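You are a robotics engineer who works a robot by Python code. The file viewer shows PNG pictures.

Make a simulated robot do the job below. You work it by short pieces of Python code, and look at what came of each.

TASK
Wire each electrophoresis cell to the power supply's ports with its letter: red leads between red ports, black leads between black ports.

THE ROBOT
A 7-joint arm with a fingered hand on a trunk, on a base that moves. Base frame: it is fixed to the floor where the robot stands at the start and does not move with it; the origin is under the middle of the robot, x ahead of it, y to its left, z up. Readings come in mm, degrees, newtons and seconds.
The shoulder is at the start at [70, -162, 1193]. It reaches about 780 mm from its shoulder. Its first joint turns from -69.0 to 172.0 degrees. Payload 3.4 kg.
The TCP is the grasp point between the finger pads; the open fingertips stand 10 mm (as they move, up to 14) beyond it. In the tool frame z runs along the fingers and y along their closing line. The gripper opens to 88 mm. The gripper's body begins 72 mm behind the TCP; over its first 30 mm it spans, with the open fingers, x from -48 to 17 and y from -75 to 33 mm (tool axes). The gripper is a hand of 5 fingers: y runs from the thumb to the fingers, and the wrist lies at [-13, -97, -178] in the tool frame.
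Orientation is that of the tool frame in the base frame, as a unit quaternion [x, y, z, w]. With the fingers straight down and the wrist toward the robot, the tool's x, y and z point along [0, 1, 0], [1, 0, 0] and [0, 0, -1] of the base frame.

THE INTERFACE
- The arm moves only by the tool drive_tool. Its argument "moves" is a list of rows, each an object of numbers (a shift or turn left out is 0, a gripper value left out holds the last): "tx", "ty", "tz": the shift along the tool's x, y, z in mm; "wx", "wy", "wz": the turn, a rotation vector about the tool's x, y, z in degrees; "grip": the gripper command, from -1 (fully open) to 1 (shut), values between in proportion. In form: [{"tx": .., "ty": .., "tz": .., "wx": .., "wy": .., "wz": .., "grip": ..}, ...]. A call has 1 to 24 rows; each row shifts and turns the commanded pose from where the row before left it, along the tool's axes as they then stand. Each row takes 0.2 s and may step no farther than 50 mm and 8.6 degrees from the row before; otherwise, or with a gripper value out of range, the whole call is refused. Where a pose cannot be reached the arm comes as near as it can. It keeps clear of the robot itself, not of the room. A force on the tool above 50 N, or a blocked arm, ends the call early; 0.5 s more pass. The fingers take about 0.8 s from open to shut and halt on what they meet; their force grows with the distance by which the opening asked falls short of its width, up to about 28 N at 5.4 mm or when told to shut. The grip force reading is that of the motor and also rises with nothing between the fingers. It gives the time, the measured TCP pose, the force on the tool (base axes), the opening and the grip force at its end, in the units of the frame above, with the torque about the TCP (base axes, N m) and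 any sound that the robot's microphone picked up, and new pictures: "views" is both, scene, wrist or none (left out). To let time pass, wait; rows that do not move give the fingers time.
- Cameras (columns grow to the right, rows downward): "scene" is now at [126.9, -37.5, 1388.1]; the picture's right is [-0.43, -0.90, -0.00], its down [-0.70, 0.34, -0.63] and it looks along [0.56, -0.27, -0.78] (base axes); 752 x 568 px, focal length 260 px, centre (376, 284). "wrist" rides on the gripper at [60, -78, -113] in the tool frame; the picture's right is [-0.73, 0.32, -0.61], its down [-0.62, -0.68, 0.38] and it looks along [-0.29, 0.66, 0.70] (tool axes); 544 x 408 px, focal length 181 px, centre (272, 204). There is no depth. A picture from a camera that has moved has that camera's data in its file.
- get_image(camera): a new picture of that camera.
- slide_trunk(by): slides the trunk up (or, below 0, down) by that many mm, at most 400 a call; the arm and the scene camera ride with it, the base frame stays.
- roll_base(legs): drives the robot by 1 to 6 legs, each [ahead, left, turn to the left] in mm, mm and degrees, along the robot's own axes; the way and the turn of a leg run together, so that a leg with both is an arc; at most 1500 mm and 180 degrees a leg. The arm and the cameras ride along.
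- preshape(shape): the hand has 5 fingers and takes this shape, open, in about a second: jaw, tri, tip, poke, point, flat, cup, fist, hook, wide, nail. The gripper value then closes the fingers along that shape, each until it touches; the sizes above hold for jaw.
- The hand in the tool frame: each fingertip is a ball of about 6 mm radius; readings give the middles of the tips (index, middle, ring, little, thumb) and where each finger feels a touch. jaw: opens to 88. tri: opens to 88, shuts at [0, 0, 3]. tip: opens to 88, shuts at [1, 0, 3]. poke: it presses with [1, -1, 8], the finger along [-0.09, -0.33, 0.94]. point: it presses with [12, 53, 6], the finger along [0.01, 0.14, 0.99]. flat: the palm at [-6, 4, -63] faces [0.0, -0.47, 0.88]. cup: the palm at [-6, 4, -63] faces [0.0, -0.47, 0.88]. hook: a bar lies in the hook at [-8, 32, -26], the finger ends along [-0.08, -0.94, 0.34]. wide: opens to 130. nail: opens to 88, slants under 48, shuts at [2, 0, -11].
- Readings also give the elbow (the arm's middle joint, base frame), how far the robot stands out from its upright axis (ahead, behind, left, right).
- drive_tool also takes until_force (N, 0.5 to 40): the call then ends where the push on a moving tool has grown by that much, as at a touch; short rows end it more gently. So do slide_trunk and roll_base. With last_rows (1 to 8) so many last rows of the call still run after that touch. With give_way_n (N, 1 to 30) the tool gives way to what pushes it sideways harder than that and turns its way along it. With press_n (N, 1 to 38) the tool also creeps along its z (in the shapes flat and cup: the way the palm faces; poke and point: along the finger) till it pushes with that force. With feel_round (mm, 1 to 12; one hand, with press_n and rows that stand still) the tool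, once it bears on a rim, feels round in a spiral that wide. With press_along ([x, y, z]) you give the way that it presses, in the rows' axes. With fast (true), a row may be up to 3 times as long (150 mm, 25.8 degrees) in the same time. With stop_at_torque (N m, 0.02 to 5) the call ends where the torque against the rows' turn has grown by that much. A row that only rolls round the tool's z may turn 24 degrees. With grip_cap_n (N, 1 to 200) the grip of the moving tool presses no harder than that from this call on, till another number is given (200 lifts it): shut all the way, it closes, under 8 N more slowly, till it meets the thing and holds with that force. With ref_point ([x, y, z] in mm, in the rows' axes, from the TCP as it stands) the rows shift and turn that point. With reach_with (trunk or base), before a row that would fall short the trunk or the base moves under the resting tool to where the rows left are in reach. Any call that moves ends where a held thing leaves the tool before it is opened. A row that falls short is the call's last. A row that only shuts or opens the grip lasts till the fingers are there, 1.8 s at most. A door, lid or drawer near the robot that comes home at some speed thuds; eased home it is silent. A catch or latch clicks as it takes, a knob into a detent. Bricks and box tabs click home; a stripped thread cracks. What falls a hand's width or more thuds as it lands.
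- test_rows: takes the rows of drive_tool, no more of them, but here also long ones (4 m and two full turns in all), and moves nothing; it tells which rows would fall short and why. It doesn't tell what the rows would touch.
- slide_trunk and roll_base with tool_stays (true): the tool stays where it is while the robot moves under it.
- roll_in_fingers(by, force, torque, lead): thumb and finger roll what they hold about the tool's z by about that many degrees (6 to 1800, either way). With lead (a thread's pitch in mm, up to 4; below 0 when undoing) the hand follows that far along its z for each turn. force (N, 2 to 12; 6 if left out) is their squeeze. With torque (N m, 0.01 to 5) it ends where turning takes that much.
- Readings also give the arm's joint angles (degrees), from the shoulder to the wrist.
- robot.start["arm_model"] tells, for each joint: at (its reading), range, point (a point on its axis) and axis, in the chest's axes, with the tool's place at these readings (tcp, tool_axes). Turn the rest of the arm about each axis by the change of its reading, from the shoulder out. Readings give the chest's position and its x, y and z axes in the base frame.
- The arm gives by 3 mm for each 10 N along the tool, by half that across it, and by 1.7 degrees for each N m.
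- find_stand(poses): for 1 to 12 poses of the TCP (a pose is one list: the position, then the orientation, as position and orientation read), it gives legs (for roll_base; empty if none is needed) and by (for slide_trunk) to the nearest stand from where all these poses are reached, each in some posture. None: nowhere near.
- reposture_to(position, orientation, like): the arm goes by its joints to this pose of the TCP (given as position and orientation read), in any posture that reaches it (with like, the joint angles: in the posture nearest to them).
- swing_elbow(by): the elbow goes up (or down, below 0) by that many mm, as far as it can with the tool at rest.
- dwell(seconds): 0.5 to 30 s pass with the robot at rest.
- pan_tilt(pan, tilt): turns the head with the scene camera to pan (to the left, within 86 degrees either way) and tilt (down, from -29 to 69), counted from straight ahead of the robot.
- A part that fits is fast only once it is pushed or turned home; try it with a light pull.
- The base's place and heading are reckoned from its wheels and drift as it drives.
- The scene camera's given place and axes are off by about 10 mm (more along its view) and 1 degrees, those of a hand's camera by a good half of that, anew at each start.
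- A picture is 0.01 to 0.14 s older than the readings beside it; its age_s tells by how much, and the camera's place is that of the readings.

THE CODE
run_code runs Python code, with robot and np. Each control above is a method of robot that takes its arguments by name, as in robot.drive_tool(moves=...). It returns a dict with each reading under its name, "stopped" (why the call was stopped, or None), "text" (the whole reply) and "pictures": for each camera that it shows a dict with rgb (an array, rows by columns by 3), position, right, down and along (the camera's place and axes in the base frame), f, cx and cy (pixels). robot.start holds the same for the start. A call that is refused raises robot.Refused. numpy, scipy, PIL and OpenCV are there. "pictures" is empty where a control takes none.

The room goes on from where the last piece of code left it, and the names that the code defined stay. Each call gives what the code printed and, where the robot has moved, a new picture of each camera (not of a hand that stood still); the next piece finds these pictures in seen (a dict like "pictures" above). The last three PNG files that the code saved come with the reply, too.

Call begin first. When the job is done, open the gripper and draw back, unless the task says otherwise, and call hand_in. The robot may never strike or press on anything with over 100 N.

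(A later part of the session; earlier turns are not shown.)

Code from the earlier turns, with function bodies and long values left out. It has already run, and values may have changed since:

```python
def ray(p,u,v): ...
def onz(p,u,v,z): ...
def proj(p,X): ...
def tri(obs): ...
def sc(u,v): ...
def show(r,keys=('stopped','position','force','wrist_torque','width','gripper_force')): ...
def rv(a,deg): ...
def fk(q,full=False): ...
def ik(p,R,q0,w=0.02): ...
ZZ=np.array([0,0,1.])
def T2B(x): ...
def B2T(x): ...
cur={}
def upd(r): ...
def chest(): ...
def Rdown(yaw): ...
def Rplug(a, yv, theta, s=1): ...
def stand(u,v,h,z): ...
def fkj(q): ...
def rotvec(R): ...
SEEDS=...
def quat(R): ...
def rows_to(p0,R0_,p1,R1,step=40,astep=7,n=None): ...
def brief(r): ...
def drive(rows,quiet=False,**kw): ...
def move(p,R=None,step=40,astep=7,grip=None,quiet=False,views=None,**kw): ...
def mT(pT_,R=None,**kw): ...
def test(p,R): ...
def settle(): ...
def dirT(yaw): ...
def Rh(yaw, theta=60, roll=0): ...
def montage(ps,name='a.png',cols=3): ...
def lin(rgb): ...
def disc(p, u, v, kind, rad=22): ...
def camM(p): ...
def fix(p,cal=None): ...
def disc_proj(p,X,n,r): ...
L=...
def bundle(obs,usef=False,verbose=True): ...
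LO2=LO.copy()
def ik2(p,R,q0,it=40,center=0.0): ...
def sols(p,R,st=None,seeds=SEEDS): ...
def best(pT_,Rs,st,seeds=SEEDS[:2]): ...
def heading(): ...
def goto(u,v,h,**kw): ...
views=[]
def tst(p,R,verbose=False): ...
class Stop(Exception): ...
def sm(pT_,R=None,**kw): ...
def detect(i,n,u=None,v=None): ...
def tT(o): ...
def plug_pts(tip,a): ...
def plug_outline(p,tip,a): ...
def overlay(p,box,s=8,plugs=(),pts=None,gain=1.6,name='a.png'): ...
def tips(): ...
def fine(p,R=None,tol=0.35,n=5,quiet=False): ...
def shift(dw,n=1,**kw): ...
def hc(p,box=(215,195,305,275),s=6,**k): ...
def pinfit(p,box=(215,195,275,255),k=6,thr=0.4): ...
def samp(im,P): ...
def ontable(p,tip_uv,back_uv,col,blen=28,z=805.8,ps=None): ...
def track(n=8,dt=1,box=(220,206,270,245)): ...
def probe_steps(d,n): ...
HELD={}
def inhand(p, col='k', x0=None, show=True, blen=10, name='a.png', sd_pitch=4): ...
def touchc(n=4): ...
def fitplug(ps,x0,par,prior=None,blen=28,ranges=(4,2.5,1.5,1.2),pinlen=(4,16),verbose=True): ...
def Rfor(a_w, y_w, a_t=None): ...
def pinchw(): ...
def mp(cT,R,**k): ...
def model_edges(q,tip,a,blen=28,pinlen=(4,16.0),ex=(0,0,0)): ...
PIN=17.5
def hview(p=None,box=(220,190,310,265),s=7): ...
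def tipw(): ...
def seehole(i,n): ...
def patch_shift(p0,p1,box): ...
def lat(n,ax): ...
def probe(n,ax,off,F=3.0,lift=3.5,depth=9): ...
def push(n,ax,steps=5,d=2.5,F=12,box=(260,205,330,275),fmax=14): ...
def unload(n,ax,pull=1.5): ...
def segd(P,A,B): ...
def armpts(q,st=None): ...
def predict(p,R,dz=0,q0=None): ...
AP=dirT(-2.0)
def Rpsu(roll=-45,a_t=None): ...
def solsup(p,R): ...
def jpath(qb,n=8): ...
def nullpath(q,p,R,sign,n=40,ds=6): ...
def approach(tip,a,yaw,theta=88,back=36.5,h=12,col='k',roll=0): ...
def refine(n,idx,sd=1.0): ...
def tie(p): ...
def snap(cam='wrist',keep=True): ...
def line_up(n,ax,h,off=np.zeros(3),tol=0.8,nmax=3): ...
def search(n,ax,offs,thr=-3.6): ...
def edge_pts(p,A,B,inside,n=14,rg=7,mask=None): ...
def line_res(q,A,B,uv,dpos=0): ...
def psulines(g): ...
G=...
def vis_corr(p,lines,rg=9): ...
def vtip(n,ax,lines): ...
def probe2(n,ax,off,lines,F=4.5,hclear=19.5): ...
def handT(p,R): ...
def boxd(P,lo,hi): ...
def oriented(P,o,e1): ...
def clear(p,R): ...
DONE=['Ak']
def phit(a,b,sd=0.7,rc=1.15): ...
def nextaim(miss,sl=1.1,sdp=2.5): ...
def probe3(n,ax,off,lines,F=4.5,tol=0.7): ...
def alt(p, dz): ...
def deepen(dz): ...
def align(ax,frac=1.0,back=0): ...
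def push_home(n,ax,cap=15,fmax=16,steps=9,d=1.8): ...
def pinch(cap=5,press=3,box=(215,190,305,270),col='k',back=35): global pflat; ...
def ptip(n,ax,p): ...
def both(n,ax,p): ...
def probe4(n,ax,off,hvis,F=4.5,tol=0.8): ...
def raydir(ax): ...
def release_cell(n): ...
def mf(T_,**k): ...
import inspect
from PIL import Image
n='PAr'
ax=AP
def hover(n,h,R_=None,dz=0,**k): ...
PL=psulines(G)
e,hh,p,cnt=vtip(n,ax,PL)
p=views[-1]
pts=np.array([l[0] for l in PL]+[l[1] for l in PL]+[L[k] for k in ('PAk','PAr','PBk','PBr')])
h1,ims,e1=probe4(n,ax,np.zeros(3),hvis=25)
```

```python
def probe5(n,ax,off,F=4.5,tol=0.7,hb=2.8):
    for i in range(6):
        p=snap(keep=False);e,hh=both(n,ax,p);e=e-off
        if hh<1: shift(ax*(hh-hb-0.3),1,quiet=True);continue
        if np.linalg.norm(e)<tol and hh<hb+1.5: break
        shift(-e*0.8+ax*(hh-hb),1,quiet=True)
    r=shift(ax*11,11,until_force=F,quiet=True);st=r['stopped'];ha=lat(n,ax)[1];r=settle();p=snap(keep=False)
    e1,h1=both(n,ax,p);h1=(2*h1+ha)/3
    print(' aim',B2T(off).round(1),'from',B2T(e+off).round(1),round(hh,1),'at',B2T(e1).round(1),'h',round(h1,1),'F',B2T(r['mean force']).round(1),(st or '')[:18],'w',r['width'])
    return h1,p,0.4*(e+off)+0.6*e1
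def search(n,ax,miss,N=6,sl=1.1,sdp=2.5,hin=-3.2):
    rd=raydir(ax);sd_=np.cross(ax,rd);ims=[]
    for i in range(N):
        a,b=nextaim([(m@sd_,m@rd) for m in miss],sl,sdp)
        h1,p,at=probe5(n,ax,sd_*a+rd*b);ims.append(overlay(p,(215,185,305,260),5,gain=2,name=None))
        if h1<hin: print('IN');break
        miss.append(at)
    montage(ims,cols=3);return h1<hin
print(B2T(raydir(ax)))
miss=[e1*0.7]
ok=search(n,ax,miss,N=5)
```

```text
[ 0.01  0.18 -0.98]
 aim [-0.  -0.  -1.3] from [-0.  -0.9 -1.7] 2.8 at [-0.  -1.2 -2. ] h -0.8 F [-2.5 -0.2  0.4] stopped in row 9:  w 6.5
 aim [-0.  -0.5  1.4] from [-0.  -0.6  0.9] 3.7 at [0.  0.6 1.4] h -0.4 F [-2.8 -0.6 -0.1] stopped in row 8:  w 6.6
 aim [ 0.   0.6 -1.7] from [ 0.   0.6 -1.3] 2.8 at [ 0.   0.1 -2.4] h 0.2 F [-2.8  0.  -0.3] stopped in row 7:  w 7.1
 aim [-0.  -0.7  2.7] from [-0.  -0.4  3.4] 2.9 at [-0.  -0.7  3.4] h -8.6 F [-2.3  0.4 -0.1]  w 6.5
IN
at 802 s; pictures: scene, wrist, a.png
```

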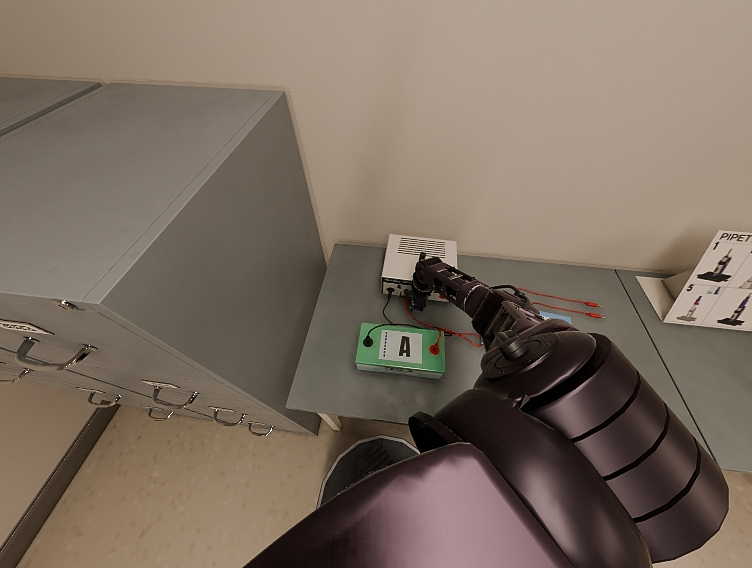

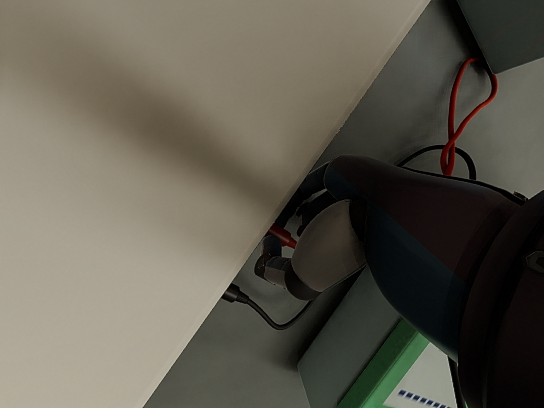

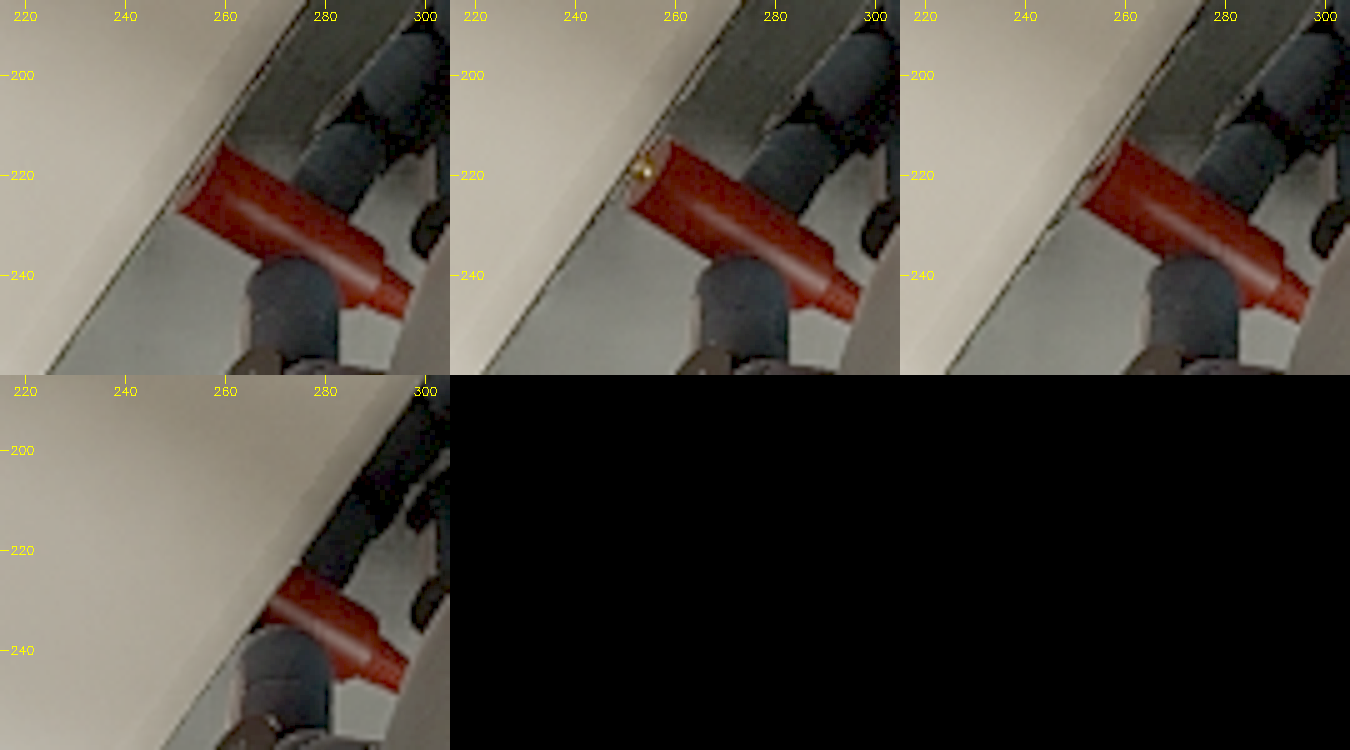

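```python
deepen(3.0);print(B2T(cur['R']@HELD['a']),B2T(AP))
align(ax,0.6,6);r=settle();print(B2T(r['mean force']))
push(n,ax,3,d=2.2,F=7,fmax=9)
```

```text
held [38.64 -3.48 -6.09] [ 0.99 -0.03  0.14]
[ 1.   -0.03 -0.07] [ 1.   -0.03  0.  ]
turn [ 0.25  1.82 -1.36]
T [688.5 329.3 833.6] F [-1.1  0.   0.3] w 6.5 gf 10.1 q [16, 42, -27, 55, 55, -57, 132] elb [ 461.  165. 1158.]  ['touch: [[3.8, 4.5, -10.4], -, -, -, [4.2, -7.6, -11.8]]']
[ 0.01 -0.22  0.29]
at [0.  0.2 0.2] h -8.3 F [-2.1  0.4  0.3] tq [0.   0.04 0.01]    w 6.5 9.9 [[4.6, 4.4, -10.7], None, None, None, [2.7, -7.6, -10.8]]
at [ 0.   0.6 -0.7] h -10.3 F [-4.8  0.5  0.9] tq [-0.02  0.07 -0.04]    w 7.2 10.1 [[3.7, 4.3, -11.3], None, None, None, [2.7, -6.8, -13.2]]
at [-0.  -1.2 -0.9] h -10.0 F [-7.9  0.2  2. ] tq [ 0.03  0.09 -0.02]    w 6.7 10.0 [[3.9, 3.2, -11.6], None, None, None, [4.0, -7.2, -12.4]]
at 807 s; pictures: scene, wrist, a.png
```

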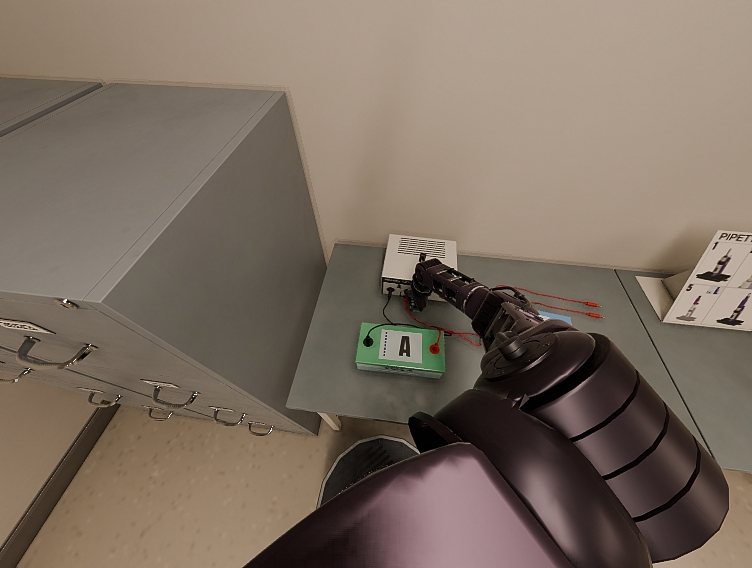

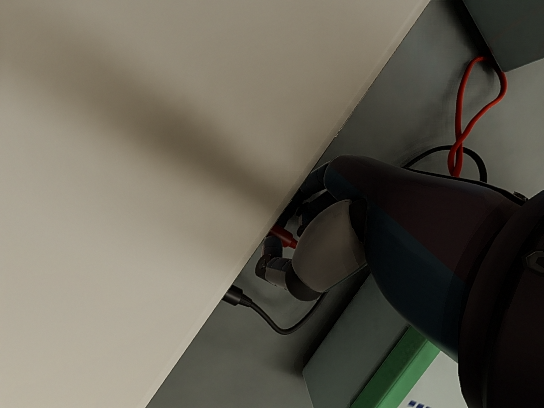

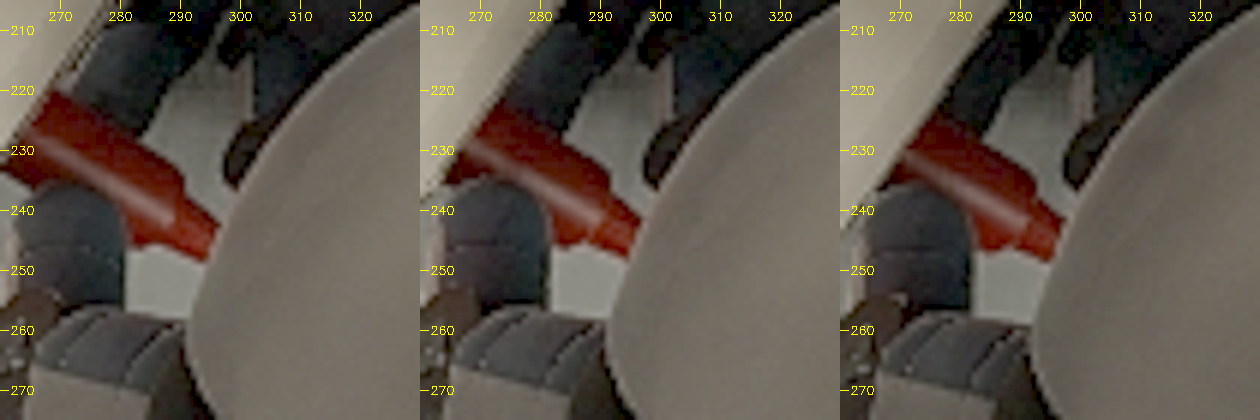

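```python
shift(ZZ*0.7,1,quiet=True)
sn=push_home(n,ax);print(sn,clear(cur['p'],cur['R']))
overlay(snap(keep=False),(230,180,340,290),8,gain=2)
```

```text
at [0.  0.1 0.3] h -11.2 F [-8.1  0.4  1.8] tq [-0.01  0.08 -0.06]  w 6.2 15.0 [2.5, 3.5, -10.9] [2.1, -8.9, -12.2]
at [ 0.   0.7 -0.7] h -13.3 F [-9.8  0.8  1. ] tq [-0.02  0.07 -0.03]  w 6.2 14.9 [3.6, 3.5, -11.5] [3.1, -8.0, -11.9]
at [-0.  -0.1  0.7] h -14.7 F [-11.5   1.4   3.4] tq [-0.03  0.13 -0.07]  w 6.2 15.2 [2.9, 4.1, -11.0] [2.4, -8.3, -12.1]
at [-0.  -0.3 -0.5] h -17.3 F [-11.2   1.4   3.4] tq [-0.02  0.12 -0.01]  w 6.2 14.9 [3.4, 4.4, -11.0] [1.8, -8.0, -12.4]
at [ 0.   0.6 -0.3] h -18.2 F [-11.    1.5   2.9] tq [-0.02  0.15 -0.04] snap w 6.2 15.1 [3.5, 4.3, -11.3] [2.5, -7.8, -11.6]
True {'table': (22, 5), 'psu': (7, 14), 'PAk': (30, 13)}
at 814 s; pictures: scene, wrist, a.png
```

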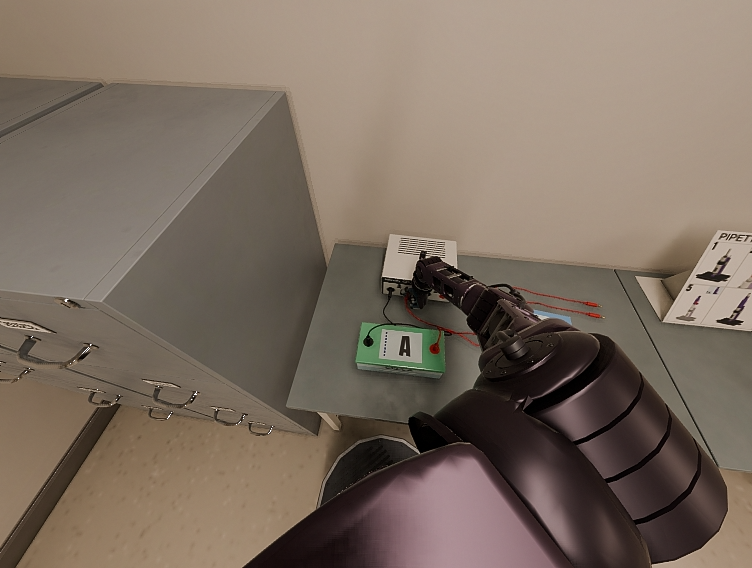

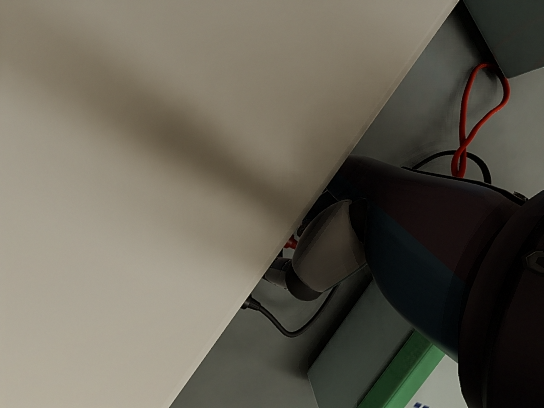

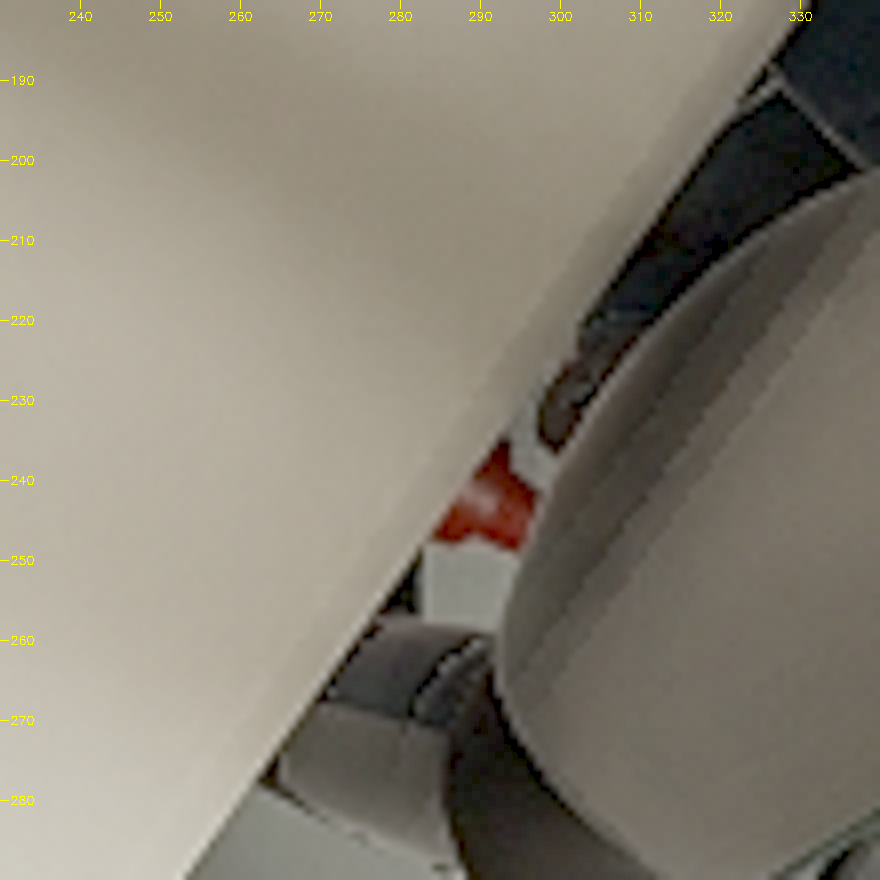

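```python
r=shift(ax*1.0,1,quiet=True);r=settle();print(B2T(r['mean force']),lat(n,ax)[1])
def release_psu(n):
    ax=AP
    unload(n,ax)
    shift(ax*0.5,1,quiet=True)
    r=drive([{'grip':0.8},{'grip':0.6},{'grip':0.4},{}])
    r=shift(-ax*5-cur['R'][:,2]*22,4)
    r=shift(-ax*40+ZZ*20,4);settle()
    DONE.append(n)
    p=snap();overlay(p,(120,150,300,330),6,[(L[n]+ax*PIN,ax)],gain=1.8)
release_psu(n)
```

```text
[-12.87   2.31   2.29] -18.690223077609495
  h -18.7 F [-13.    1.8   2.1] 
  h -18.1 F [-7.9  1.4  2.3] 
  h -17.9 F [-4.1  1.1  1. ] 
  h -17.2 F [-1.7  0.6  1.2] 
  h -17.1 F [-1.   0.9  2. ] 
  h -16.8 F [1.7 0.6 2. ] 
T [695.6 328.6 832.2] F [ 0.7 -0.   0.6] w 26.4 gf 0.1 q [18, 41, -26, 52, 56, -57, 129] elb [ 465.  173. 1158.]  
T [688.  313.9 848. ] F [-0.2 -0.4 -0.2] w 26.4 gf 0.1 q [13, 45, -25, 61, 57, -59, 133] elb [ 458.  140. 1166.]  
T [647.7 313.5 868.5] F [-0.1  0.3  0.7] w 26.4 gf 0.1 q [3, 50, -23, 79, 54, -60, 145] elb [ 440.  100. 1174.]
at 825 s; pictures: scene, wrist, a.png
```

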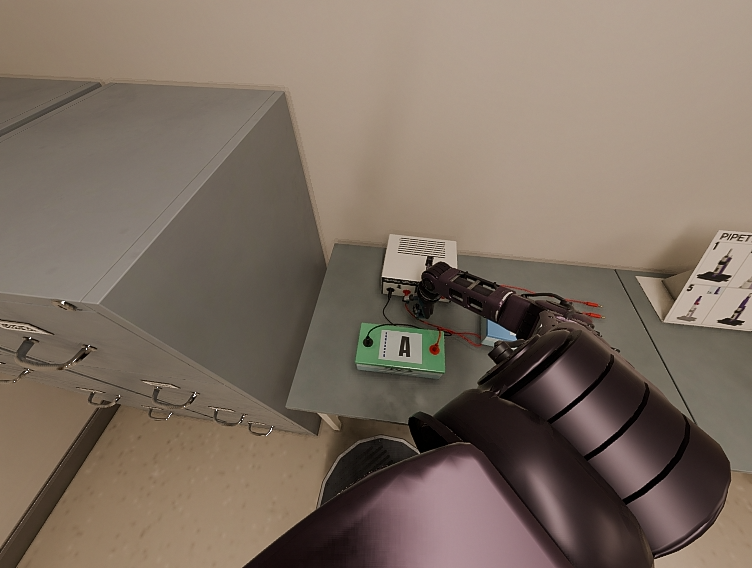

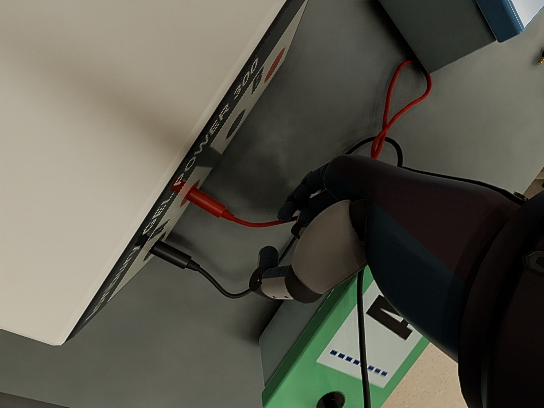

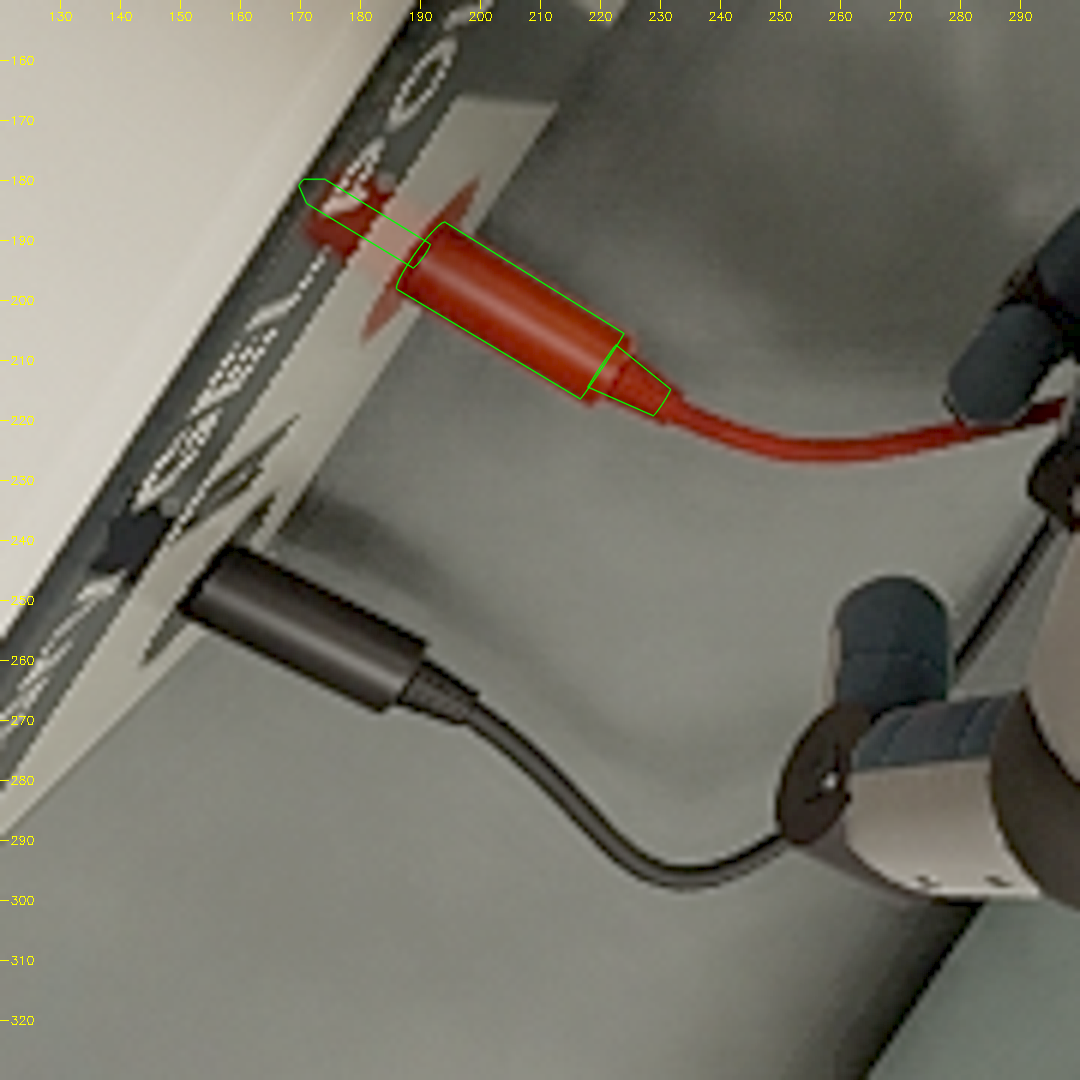

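```python
sm([640,290,960],Rpsu(-45),quiet=True);settle();snap()
for pT_,R_ in [((620,200,980),Rh(10,88,-30)),((600,80,980),Rh(30,88,-15)),((560,-20,970),Rh(60,80,0))]:
    print(predict(T2B(pT_),R_)[:3],clear(T2B(pT_),R_));sm(pT_,R_);settle();p=snap()
    for n_ in ('PBk','PBr','Bk','Br'):
        try: seehole(len(views)-1,n_)
        except Exception as e: print(n_,'x')
Image.fromarray(views[-2]['rgb']).resize((1088,816)).save('w0.png')
Image.fromarray(p['rgb']).resize((1088,816)).save('w.png')
```

```text
(array([-25.,  85., -13., 103.,  68., -59., 144.]), np.float64(0.0), array([ 473.,   26., 1339.])) {}
T [617.6 196.6 977.6] F [-0.6 -0.7  0.5] w 26.4 gf 0.1 q [-29, 87, -11, 104, 69, -56, 146] elb [ 477.   28. 1349.]  
   err [-2.4 -3.4 -2.4] [ 0.5 -0.1  0. ]
PBk view 123 resid px [-0.    0.78] area 0.99 ok True
PBr view 123 resid px [-0.1   0.69] area 1.34 ok True
Bk view 123 resid px [-0.63  0.82] area 1.01 ok True
Br view 123 resid px [-0.73 -0.03] area 0.95 ok True
(array([-37., 109., -37., 107.,  44., -32., 162.]), np.float64(0.0), array([ 509.,   70., 1430.])) {}
T [604.8  80.8 978. ] F [-0.5  0.6  0.2] w 26.4 gf 0.0 q [-33, 105, -37, 106, 46, -35, 156] elb [ 500.   62. 1425.]  
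   err [ 4.8  0.8 -2. ] [-0.2 -0.2  0.1]
PBk view 124 resid px [ 8.05 -0.89] area 0.46 ok False
PBr view 124 resid px [-2.52  0.55] area 1.06 ok True
Bk view 124 resid px [-1.82  0.7 ] area 1.03 ok True
Br view 124 resid px [-1.21  8.52] area 1.71 ok False
(array([  64.,  109., -141.,  104.,  -26.,  -34.,  172.]), np.float64(0.2), array([ 396.,  -33., 1398.])) {}
T [555.7 -21.3 974.2] F [-0.3 -0.3  0.3] w 26.4 gf 0.1 q [59, 110, -137, 106, -27, -34, 173] elb [ 393.  -31. 1403.]  
   err [-4.3 -1.3  4.2] [-0.  -0.   0.1]
no disc
PBr view 125 resid px [-3.01 -0.64] area 0.97 ok True
Bk view 125 resid px [-3.54 -0.63] area 1.03 ok True
Br view 125 resid px [4.62 0.7 ] area 2.56 ok False
at 833 s; pictures: scene, wrist, w0.png, w.png
```

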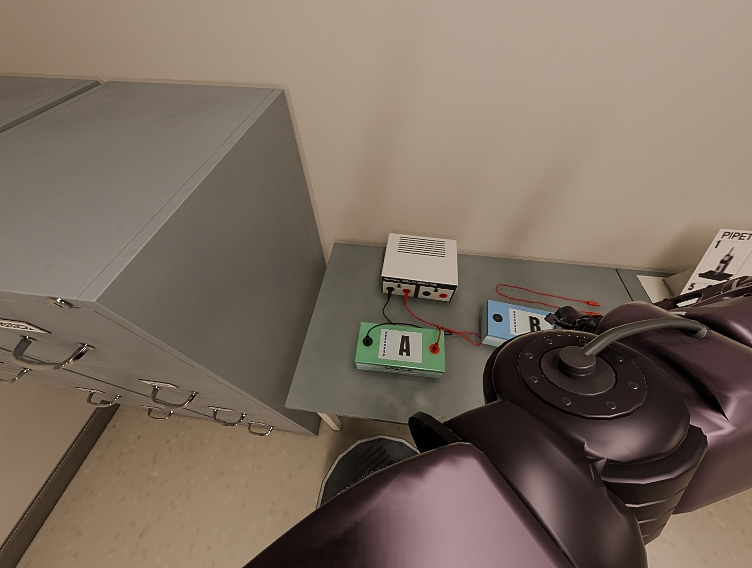

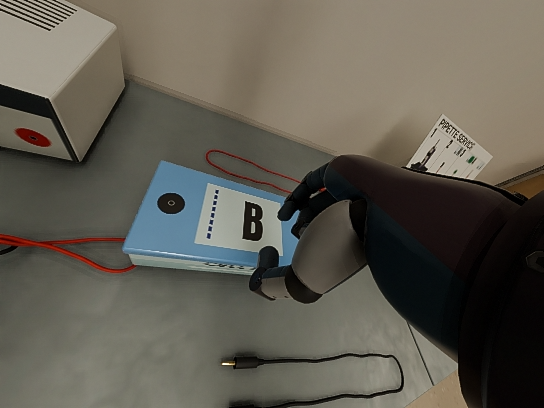

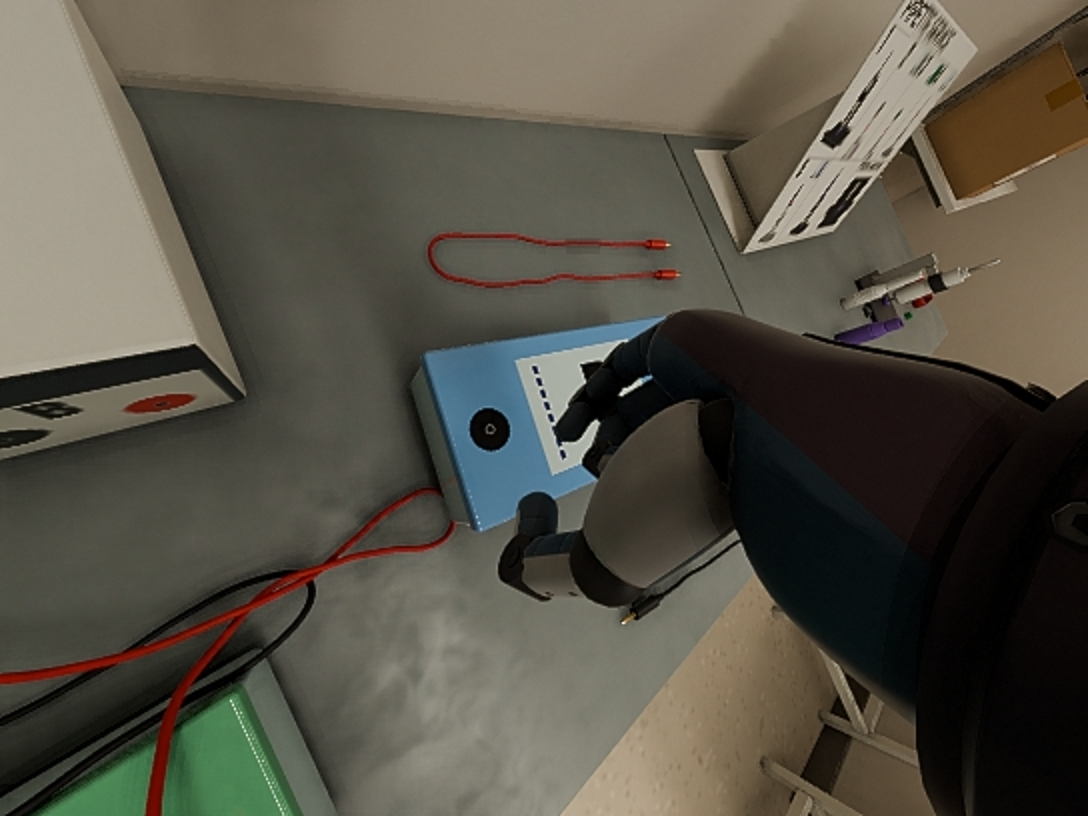

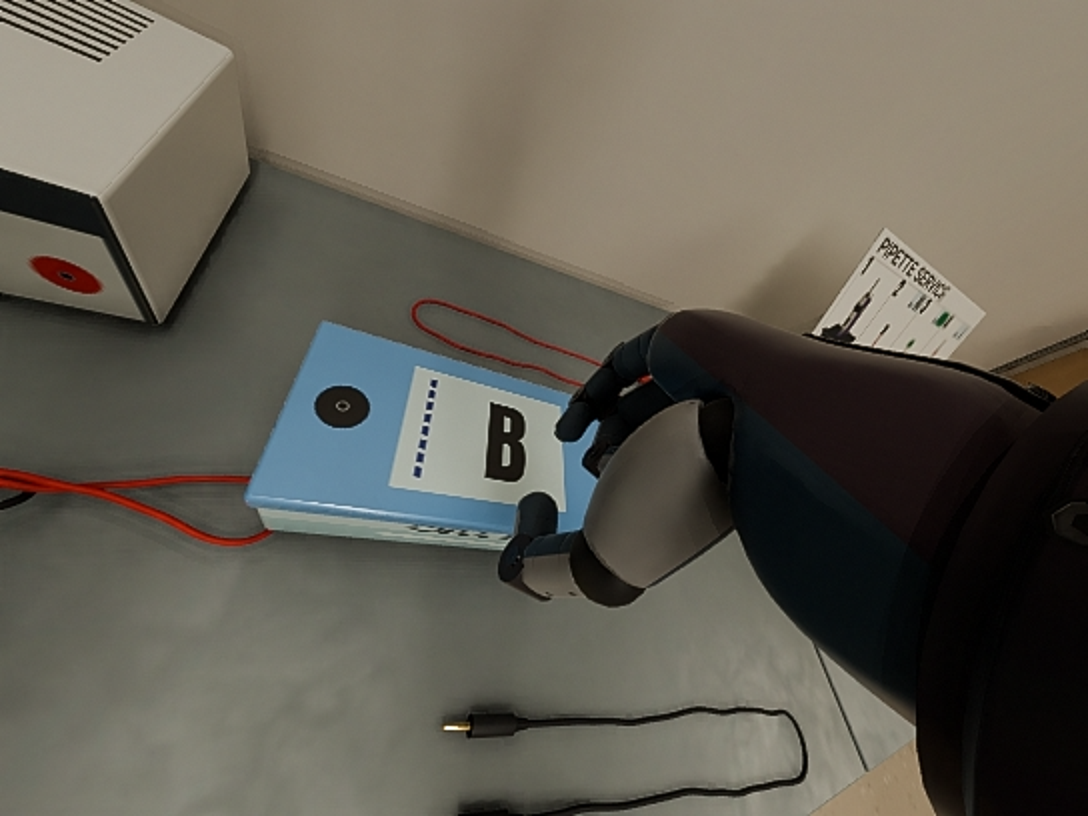

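```python
q=fix(views[124]);
for uv in [(670/2,244/2),(645/2,244/2),(681/2,274/2),(655/2,274/2),(430/2,255/2)]: print(B2T(onz(q,*uv,805.6)))
q=fix(views[125])
for uv in [(443/2,728/2),(520/2,724/2),(806/2,760/2)]: print(B2T(onz(q,*uv,805.6)))
q=fix(views[124])
for uv in [(622/2,624/2),(660/2,597/2),(745/2,250/2),(695/2,150/2)]: print(B2T(onz(q,*uv,805.6)))
print(cur['stands out'],B2T(cur['chest position']),heading(),cur['robot x, y, heading'])
print(SEEDS,LO2)
c,C=chest();print(B2T(c+C@fkj(np.array(cur['joint angles']))[2][1]))
```

```text
[ 766.26 -342.57  805.6 ]
[ 772.51 -290.33  805.6 ]
[ 720.75 -337.04  805.6 ]
[ 729.74 -283.43  805.6 ]
[796.86   4.2  805.6 ]
[457.06 -27.75 805.6 ]
[448.09 -78.33 805.6 ]
[ 363.23 -355.96  805.6 ]
[413.09 -20.01 805.6 ]
[404.43 -73.23 805.6 ]
[ 732.22 -533.99  805.6 ]
[ 917.23 -518.49  805.6 ]
[261.0, 261.0, 261.0, 613.0] [  99.48  319.37 1374.7 ] 41.836331135954865 [224.8, 246.1, 17.0]
[(40, 30, -40, 80, 0, -30, 0), (50, 60, -70, 80, 60, -30, -60), (40, 20, -30, 80, -70, -30, 60), (40, 30, -40, 80, 100, 40, -100), (40, 30, -40, 80, -100, 40, 100)] [ -66.   -8. -147.    2. -164.  -81. -172.]
[ 259.28  245.94 1374.35]
at 833 s; pictures: none, as the robot has not moved
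```

```python
import time
HELD['a']=np.array([1.,0,0]);HELD['tip']=np.array([39,-3,-11.]);HELD['c']=np.array([2.6,-3,-11.])
def pk(u,v,yaw): return (u-36*np.cos(np.radians(yaw)),v-36*np.sin(np.radians(yaw)),795)
T_={'k1':(pk(457,-28,80),[('',Rh(80,88))]),'k2':(pk(413,-20,81),[('',Rh(81,88))]),
'r1':(pk(721,-337,-98),[('',Rh(-98,88))]),'r2':(pk(766,-343,-98),[('',Rh(-98,88))]),
'Bk':((640,47,915),[(y,Rfor(-ZZ,dirT(y))) for y in (0,45,90)]),'Br':((615,-141,915),[(y,Rfor(-ZZ,dirT(y))) for y in (0,45,90)]),
'PBk':((690,262,832),[('',Rpsu(-45))]),'PBr':((690,208,832),[('',Rpsu(-45))])}
S2=[(20,30,-30,90,-30,-50,70),(20,60,-40,80,60,-55,130),(40,70,-90,80,-90,40,-40),(60,10,110,80,-60,-55,30)]
def allsol(pT_,Rs,st):
    o=[]
    for lab,R in Rs:
        for m,q,el in sols(T2B(pT_),R,st,S2):
            if el[2]>960: o.append((m,lab,q,el))
    return o
t0=time.time()
for (u,v,h) in [(100,320,42),(100,200,42),(100,100,42),(100,0,42),(100,-100,42),(100,100,10),(100,0,10),(100,-100,10),(130,100,-20),(130,0,-20)]:
    line=[]
    for k,(pT_,Rs) in T_.items():
        b=[(-99,-99)]
        for z in (1280,1400):
            b+= [(int(m),int(q[5])) for m,lab,q,el in allsol(pT_,Rs,stand(u,v,h,z))]
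        neg=max([m for m,s in b if s<0]);pos=max([m for m,s in b if s>0]+[-99])
        line.append(f'{k}:{neg}/{pos}'.replace('-99','--'))
    print((u,v,h),' '.join(line))
print(time.time()-t0)
```

```text
(100, 320, 42) k1:18/26 k2:12/-- r1:--/-- r2:--/-- Bk:24/11 Br:23/26 PBk:28/38 PBr:31/40
(100, 200, 42) k1:22/-- k2:20/-- r1:--/-- r2:--/-- Bk:30/19 Br:21/15 PBk:24/33 PBr:25/35
(100, 100, 42) k1:29/-- k2:26/-- r1:--/-- r2:--/-- Bk:28/32 Br:24/7 PBk:21/30 PBr:23/32
(100, 0, 42) k1:28/-- k2:26/-- r1:--/-- r2:--/-- Bk:33/33 Br:28/21 PBk:10/10 PBr:21/28
(100, -100, 42) k1:20/0 k2:18/0 r1:--/-- r2:--/-- Bk:35/21 Br:28/32 PBk:--/-- PBr:--/--
(100, 100, 10) k1:39/-- k2:38/-- r1:--/-- r2:--/-- Bk:51/38 Br:34/39 PBk:--/-- PBr:--/--
(100, 0, 10) k1:29/-- k2:28/-- r1:--/-- r2:--/-- Bk:37/20 Br:46/51 PBk:--/-- PBr:--/--
(100, -100, 10) k1:18/0 k2:16/-- r1:--/-- r2:--/-- Bk:23/3 Br:48/36 PBk:--/-- PBr:--/--
(130, 100, -20) k1:33/-- k2:35/-- r1:--/-- r2:--/-- Bk:27/20 Br:34/44 PBk:--/-- PBr:--/--
(130, 0, -20) k1:20/-- k2:23/-- r1:--/-- r2:--/-- Bk:13/6 Br:40/34 PBk:--/-- PBr:--/--
32.69863486289978
at 833 s; pictures: none, as the robot has not moved
```

```python
def yawrange(pT_,st,yaws=range(-120,261,20)):
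    out=[]
    for y in yaws:
        o=allsol(pT_,[('',Rh(y,88))],st)
        neg=max([int(m) for m,l,q,e in o if q[5]<0]+[-99]);pos=max([int(m) for m,l,q,e in o if q[5]>0]+[-99])
        if max(neg,pos)>0: out.append(f'{y}:{neg}/{pos}'.replace('-99','--'))
    return ' '.join(out)
for s_ in [(100,100,42,1300),(100,0,42,1300),(100,-60,30,1300),(150,0,55,1300)]:
    print(s_)
    for pT_ in [(730,-300,795),(600,-320,795),(450,-300,795),(450,-100,795)]:
        print('  ',pT_,yawrange(pT_,stand(*s_)))
```

```text
(100, 100, 42, 1300)
   (730, -300, 795) 
   (600, -320, 795) -20:23/23 0:34/35 20:31/22 40:30/-- 60:27/-- 80:23/16 100:10/10
   (450, -300, 795) -120:0/8 -100:6/22 -80:10/32 -60:18/40 -40:23/43 -20:21/38 0:18/11 20:18/-- 40:14/-- 60:10/-- 80:12/-- 100:20/17 120:21/17 140:15/15 160:7/7 240:0/8 260:6/22
   (450, -100, 795) -120:4/39 -100:8/33 -80:12/28 -60:11/23 -40:7/18 -20:3/14 0:1/9 20:0/4 40:11/-- 60:12/-- 80:17/-- 100:22/-- 120:21/-- 140:16/8 160:16/12 180:15/49 200:--/48 220:--/44 240:4/39 260:8/33
(100, 0, 42, 1300)
   (730, -300, 795) 20:18/18 40:27/27 60:28/14 80:22/22 100:6/6
   (600, -320, 795) -60:11/12 -40:23/20 -20:25/25 0:21/29 20:21/20 40:25/-- 60:19/-- 80:18/-- 100:24/12 120:29/20 140:18/18
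   (450, -300, 795) -120:1/31 -100:8/32 -80:13/32 -60:17/31 -40:16/28 -20:12/25 0:9/17 20:10/-- 40:13/-- 60:8/-- 80:2/-- 100:11/-- 120:18/15 140:17/15 160:14/27 180:12/30 200:--/28 220:--/29 240:1/31 260:8/32
   (450, -100, 795) -120:4/40 -100:7/31 -80:7/24 -60:2/20 -40:-2/16 -20:--/11 0:--/7 20:--/1 40:2/-- 60:11/-- 80:20/-- 100:22/-- 120:30/-- 140:34/-- 160:20/8 180:22/43 200:--/47 220:0/50 240:4/40 260:7/31
(100, -60, 30, 1300)
   (730, -300, 795) 20:20/20 40:28/28 60:34/15 80:33/15 100:24/24 120:6/6
   (600, -320, 795) -60:12/9 -40:15/12 -20:10/14 0:9/16 20:11/18 40:19/6 60:32/-- 80:48/-- 100:47/19 120:28/51 140:26/40 160:27/27 180:11/11
   (450, -300, 795) -120:8/28 -100:11/23 -80:13/20 -60:7/17 -40:4/14 -20:2/11 0:0/7 20:2/4 40:12/-- 60:17/-- 80:25/-- 100:32/-- 120:26/-- 140:22/9 160:22/43 180:--/52 200:0/43 220:3/35 240:8/28 260:11/23
   (450, -100, 795) -120:1/36 -100:-3/27 -80:-7/20 -60:-13/16 -40:--/13 -20:--/10 0:--/6 20:--/2 60:7/-- 80:15/-- 100:23/-- 120:28/-- 140:31/2 160:36/8 180:39/-- 200:--/46 220:0/42 240:1/36 260:-3/27
(150, 0, 55, 1300)
   (730, -300, 795) -20:10/10 0:28/28 20:33/38 40:30/10 60:30/-- 80:25/-- 100:22/19
   (600, -320, 795) -80:11/16 -60:12/32 -40:20/40 -20:23/44 0:22/33 20:19/5 40:18/-- 60:15/-- 80:13/-- 100:18/11 120:23/18 140:17/17 160:2/2
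   (450, -300, 795) -120:--/36 -100:4/44 -80:5/45 -60:10/44 -40:12/44 -20:11/22 0:7/4 20:5/-- 40:2/-- 120:4/-- 140:10/-- 160:8/7 180:7/5 200:10/19 220:--/26 240:--/36 260:4/44
   (450, -100, 795) -120:--/43 -100:3/42 -80:5/39 -60:5/30 -40:1/22 -20:-11/15 0:--/8 20:--/1 40:2/-- 60:11/-- 80:9/-- 100:14/-- 120:19/-- 140:28/-- 160:35/6 180:10/8 200:--/41 220:--/43 240:--/43 260:3/42
at 833 s; pictures: none, as the robot has not moved
```

```python
pt=(520,60,1000);Rt=Rh(80,70)
for s_ in sols(T2B(pt),Rt,None,S2): print(s_)
for sg in (1,-1):
    n_=nullpath(np.array(cur['joint angles']),cur['p'],cur['R'],sg,n=70)
    print(sg,[(q.round(0).tolist(),e.round(0).tolist()) for q,e in n_[::6]])
```

```text
(18.0, array([-48.,  10.,  63., 115.,  61., -55.,   9.]), array([ 152.,   44., 1165.]))
(16.0, array([-50.,  11.,  61., 115.,  61., -53.,  10.]), array([ 151.,   36., 1173.]))
(6.0, array([  83.,  133., -141.,  115.,  -29.,  -14.,  139.]), array([ 272.,  -64., 1374.]))
(3.0, array([  97.,  144., -137.,  115., -143.,   15., -117.]), array([ 214.,  -57., 1324.]))
1 [([63.0, 112.0, -139.0, 105.0, -24.0, -32.0, 168.0], [381.0, -38.0, 1399.0]), ([80.0, 122.0, -142.0, 105.0, -10.0, -28.0, 142.0], [330.0, -56.0, 1377.0]), ([92.0, 131.0, -142.0, 105.0, 7.0, -28.0, 114.0], [285.0, -62.0, 1345.0]), ([103.0, 140.0, -138.0, 105.0, 22.0, -31.0, 86.0], [242.0, -55.0, 1302.0])]
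-1 []
at 833 s; pictures: none, as the robot has not moved
```

```python
for pT_,R_ in [((600,80,990),Rh(30,88,-15)),((620,200,990),Rh(10,88,-30)),((630,270,990),Rh(10,88,-35))]:
    print(predict(T2B(pT_),R_)[:3]);sm(pT_,R_)
r=upd(robot.swing_elbow(by=-100));brief(r)
```

```text
(array([ 38., 101., -92., 109.,  51., -49., 137.]), np.float64(0.0), array([ 450.,    2., 1398.]))
T [603.6  80.  987.6] F [ 0.1 -0.2 -0.6] w 26.4 gf 0.1 q [43, 101, -96, 109, 51, -50, 136] elb [ 448.    5. 1396.]  
   err [ 3.6 -0.  -2.4] [-0.1 -0.1 -0.1]
(array([ 49.,  91., -89., 106.,  71., -56., 146.]), np.float64(0.0), array([ 482.,   29., 1359.]))
T [618.8 200.1 993.3] F [ 0.8 -0.4 -0.2] w 26.4 gf 0.1 q [49, 91, -88, 107, 70, -57, 148] elb [ 476.   28. 1358.]  
   err [-1.2  0.1  3.3] [-0.2 -0.4 -0.1]
(array([ 51.,  83., -86., 104.,  73., -59., 149.]), np.float64(0.0), array([ 503.,   56., 1335.]))
T [632.3 269.9 986.8] F [ 0.3 -0.2 -0.2] w 26.4 gf 0.0 q [50, 83, -85, 103, 73, -59, 149] elb [ 500.   59. 1334.]  
   err [ 2.3 -0.1 -3.2] [-0.   0.1 -0.1]
T [630.5 269.5 986.7] F [-1.   0.3  0.3] w 26.4 gf 0.1 q [-8, 66, -8, 103, 61, -81, 138] elb [ 454.   47. 1244.]
at 839 s; pictures: scene, wrist
```

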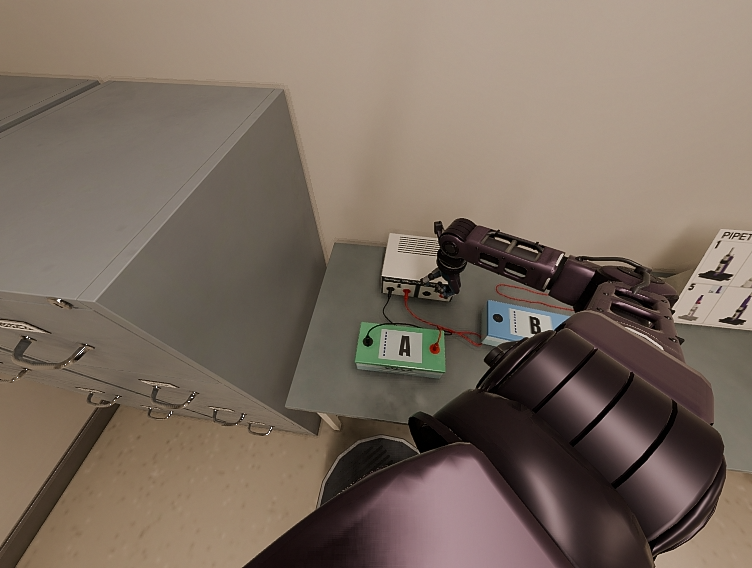

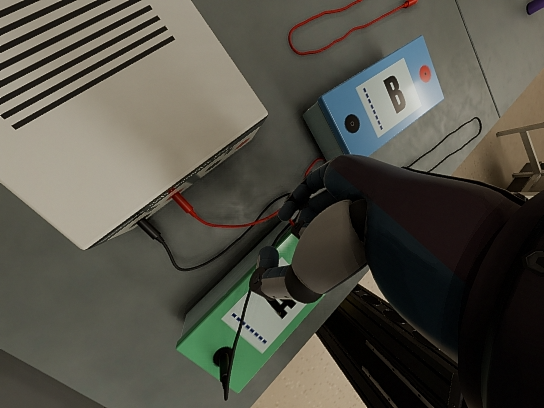

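```python
R_=Rh(60,65,-10);print(predict(T2B((590,290,1020)),R_)[:3]);sm((590,290,1020),R_)
r=upd(robot.swing_elbow(by=-120));brief(r)
r=robot.pan_tilt(pan=-80,tilt=69);upd(r);s=r['pictures']['scene']
Image.fromarray(s['rgb']).resize((1128,852)).save('s.png')
Image.fromarray(views[0]['rgb']).save('s0.png') if 'rgb' in views[0] else None
print(cur['stands out'])
```

```text
(array([-33.,  77.,  -7., 131.,  16., -68., 141.]), np.float64(0.0), array([ 450.,   13., 1298.]))
T [ 590.   291.4 1020.4] F [0.5 0.2 0.3] w 26.4 gf 0.0 q [-33, 79, -7, 131, 16, -68, 142] elb [ 452.   15. 1304.]  
   err [-0.   1.4  0.4] [0.1 0.4 0.1]
T [ 590.1  291.9 1020.4] F [ 0.2 -0.   0.1] w 26.4 gf 0.1 q [-31, 50, 10, 131, 17, -77, 109] elb [ 360.   18. 1194.]  
[358.0, 261.0, 261.0, 480.0]
at 844 s; pictures: scene, wrist, s.png, s0.png
```

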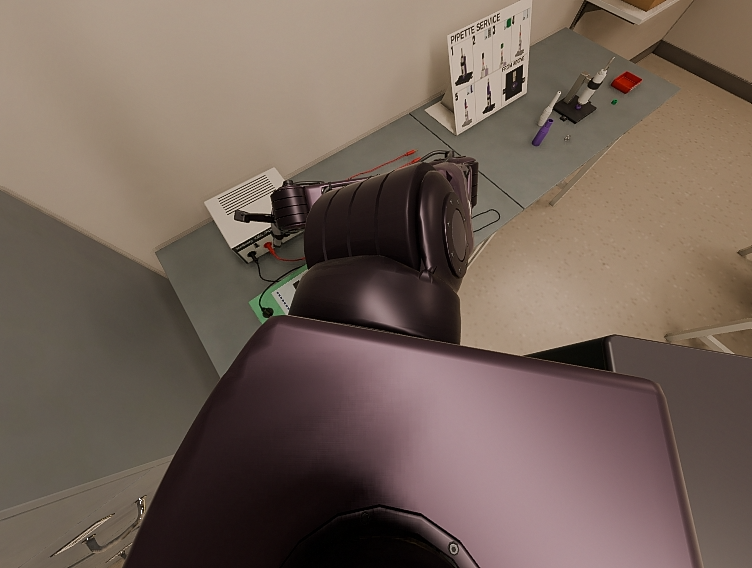

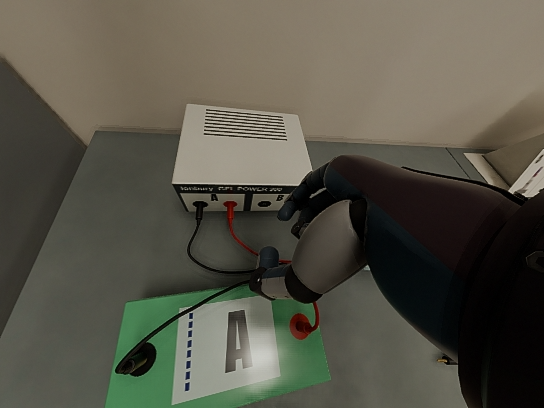

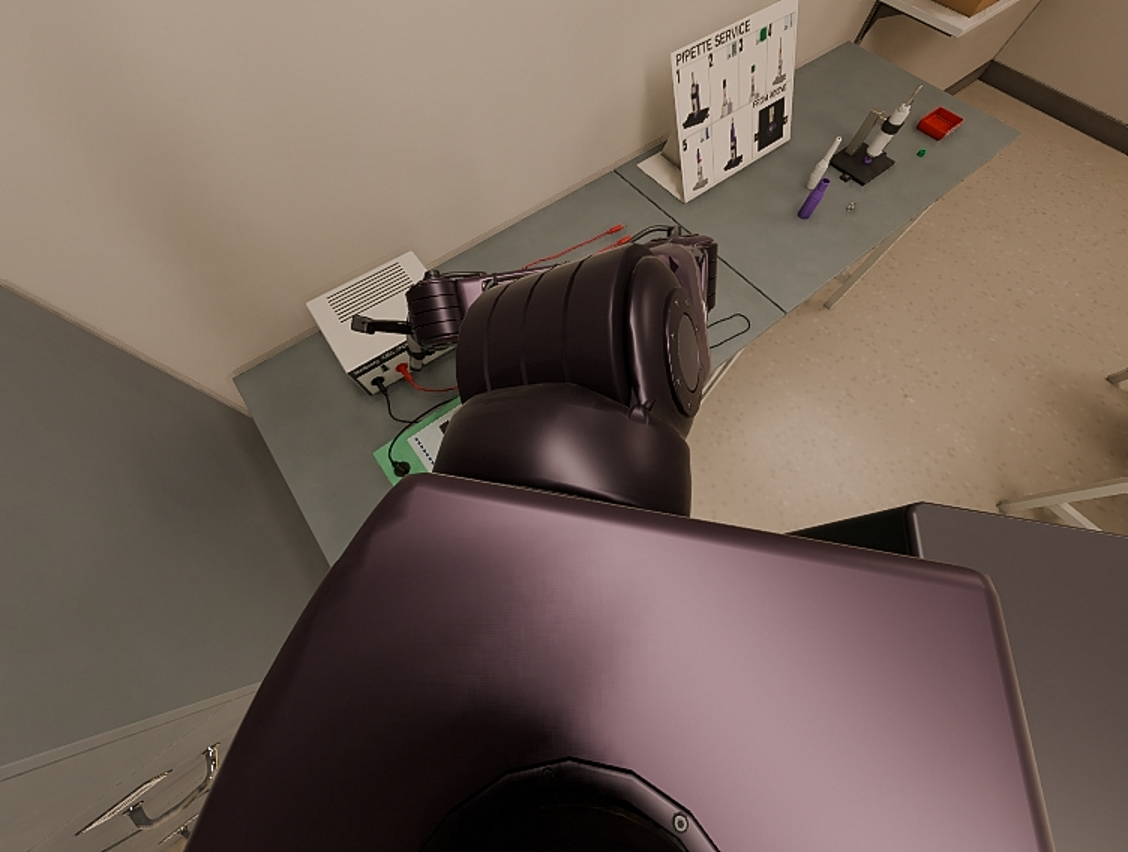

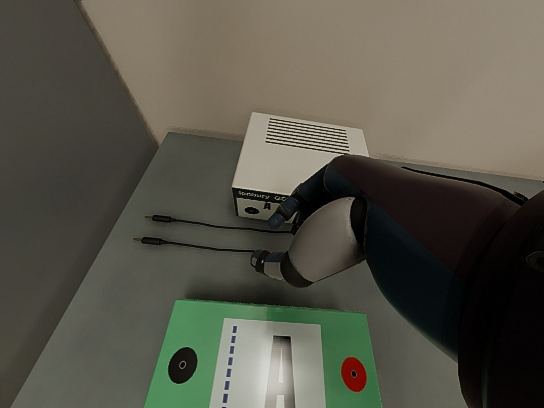

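```python
upd(robot.pan_tilt(pan=-45,tilt=55))
goto(100,100,42)
settle();p=snap()
for n_ in ('PBk','PBr','Bk','Br'):
    try: seehole(len(views)-1,n_)
    except Exception as e: print(n_,'x')
```

```text
T [ 590.9   75.4 1020.2] F [ 0.3  0.8 -0.6] w 26.4 gf 0.1 q [-31, 50, 10, 131, 16, -77, 110] elb [ 366. -197. 1192.]  
chest [ 102.7   105.55 1375.2 ] 41.94333417268486
PBk view 126 resid px [-0.33 -0.57] area 0.95 ok True
PBr view 126 resid px [-0.61 -0.55] area 0.99 ok True
Bk view 126 resid px [-0.96  3.42] area 1.56 ok False
Br view 126 resid px [-10.15   0.05] area 1.32 ok False
at 849 s; pictures: scene, wrist
```

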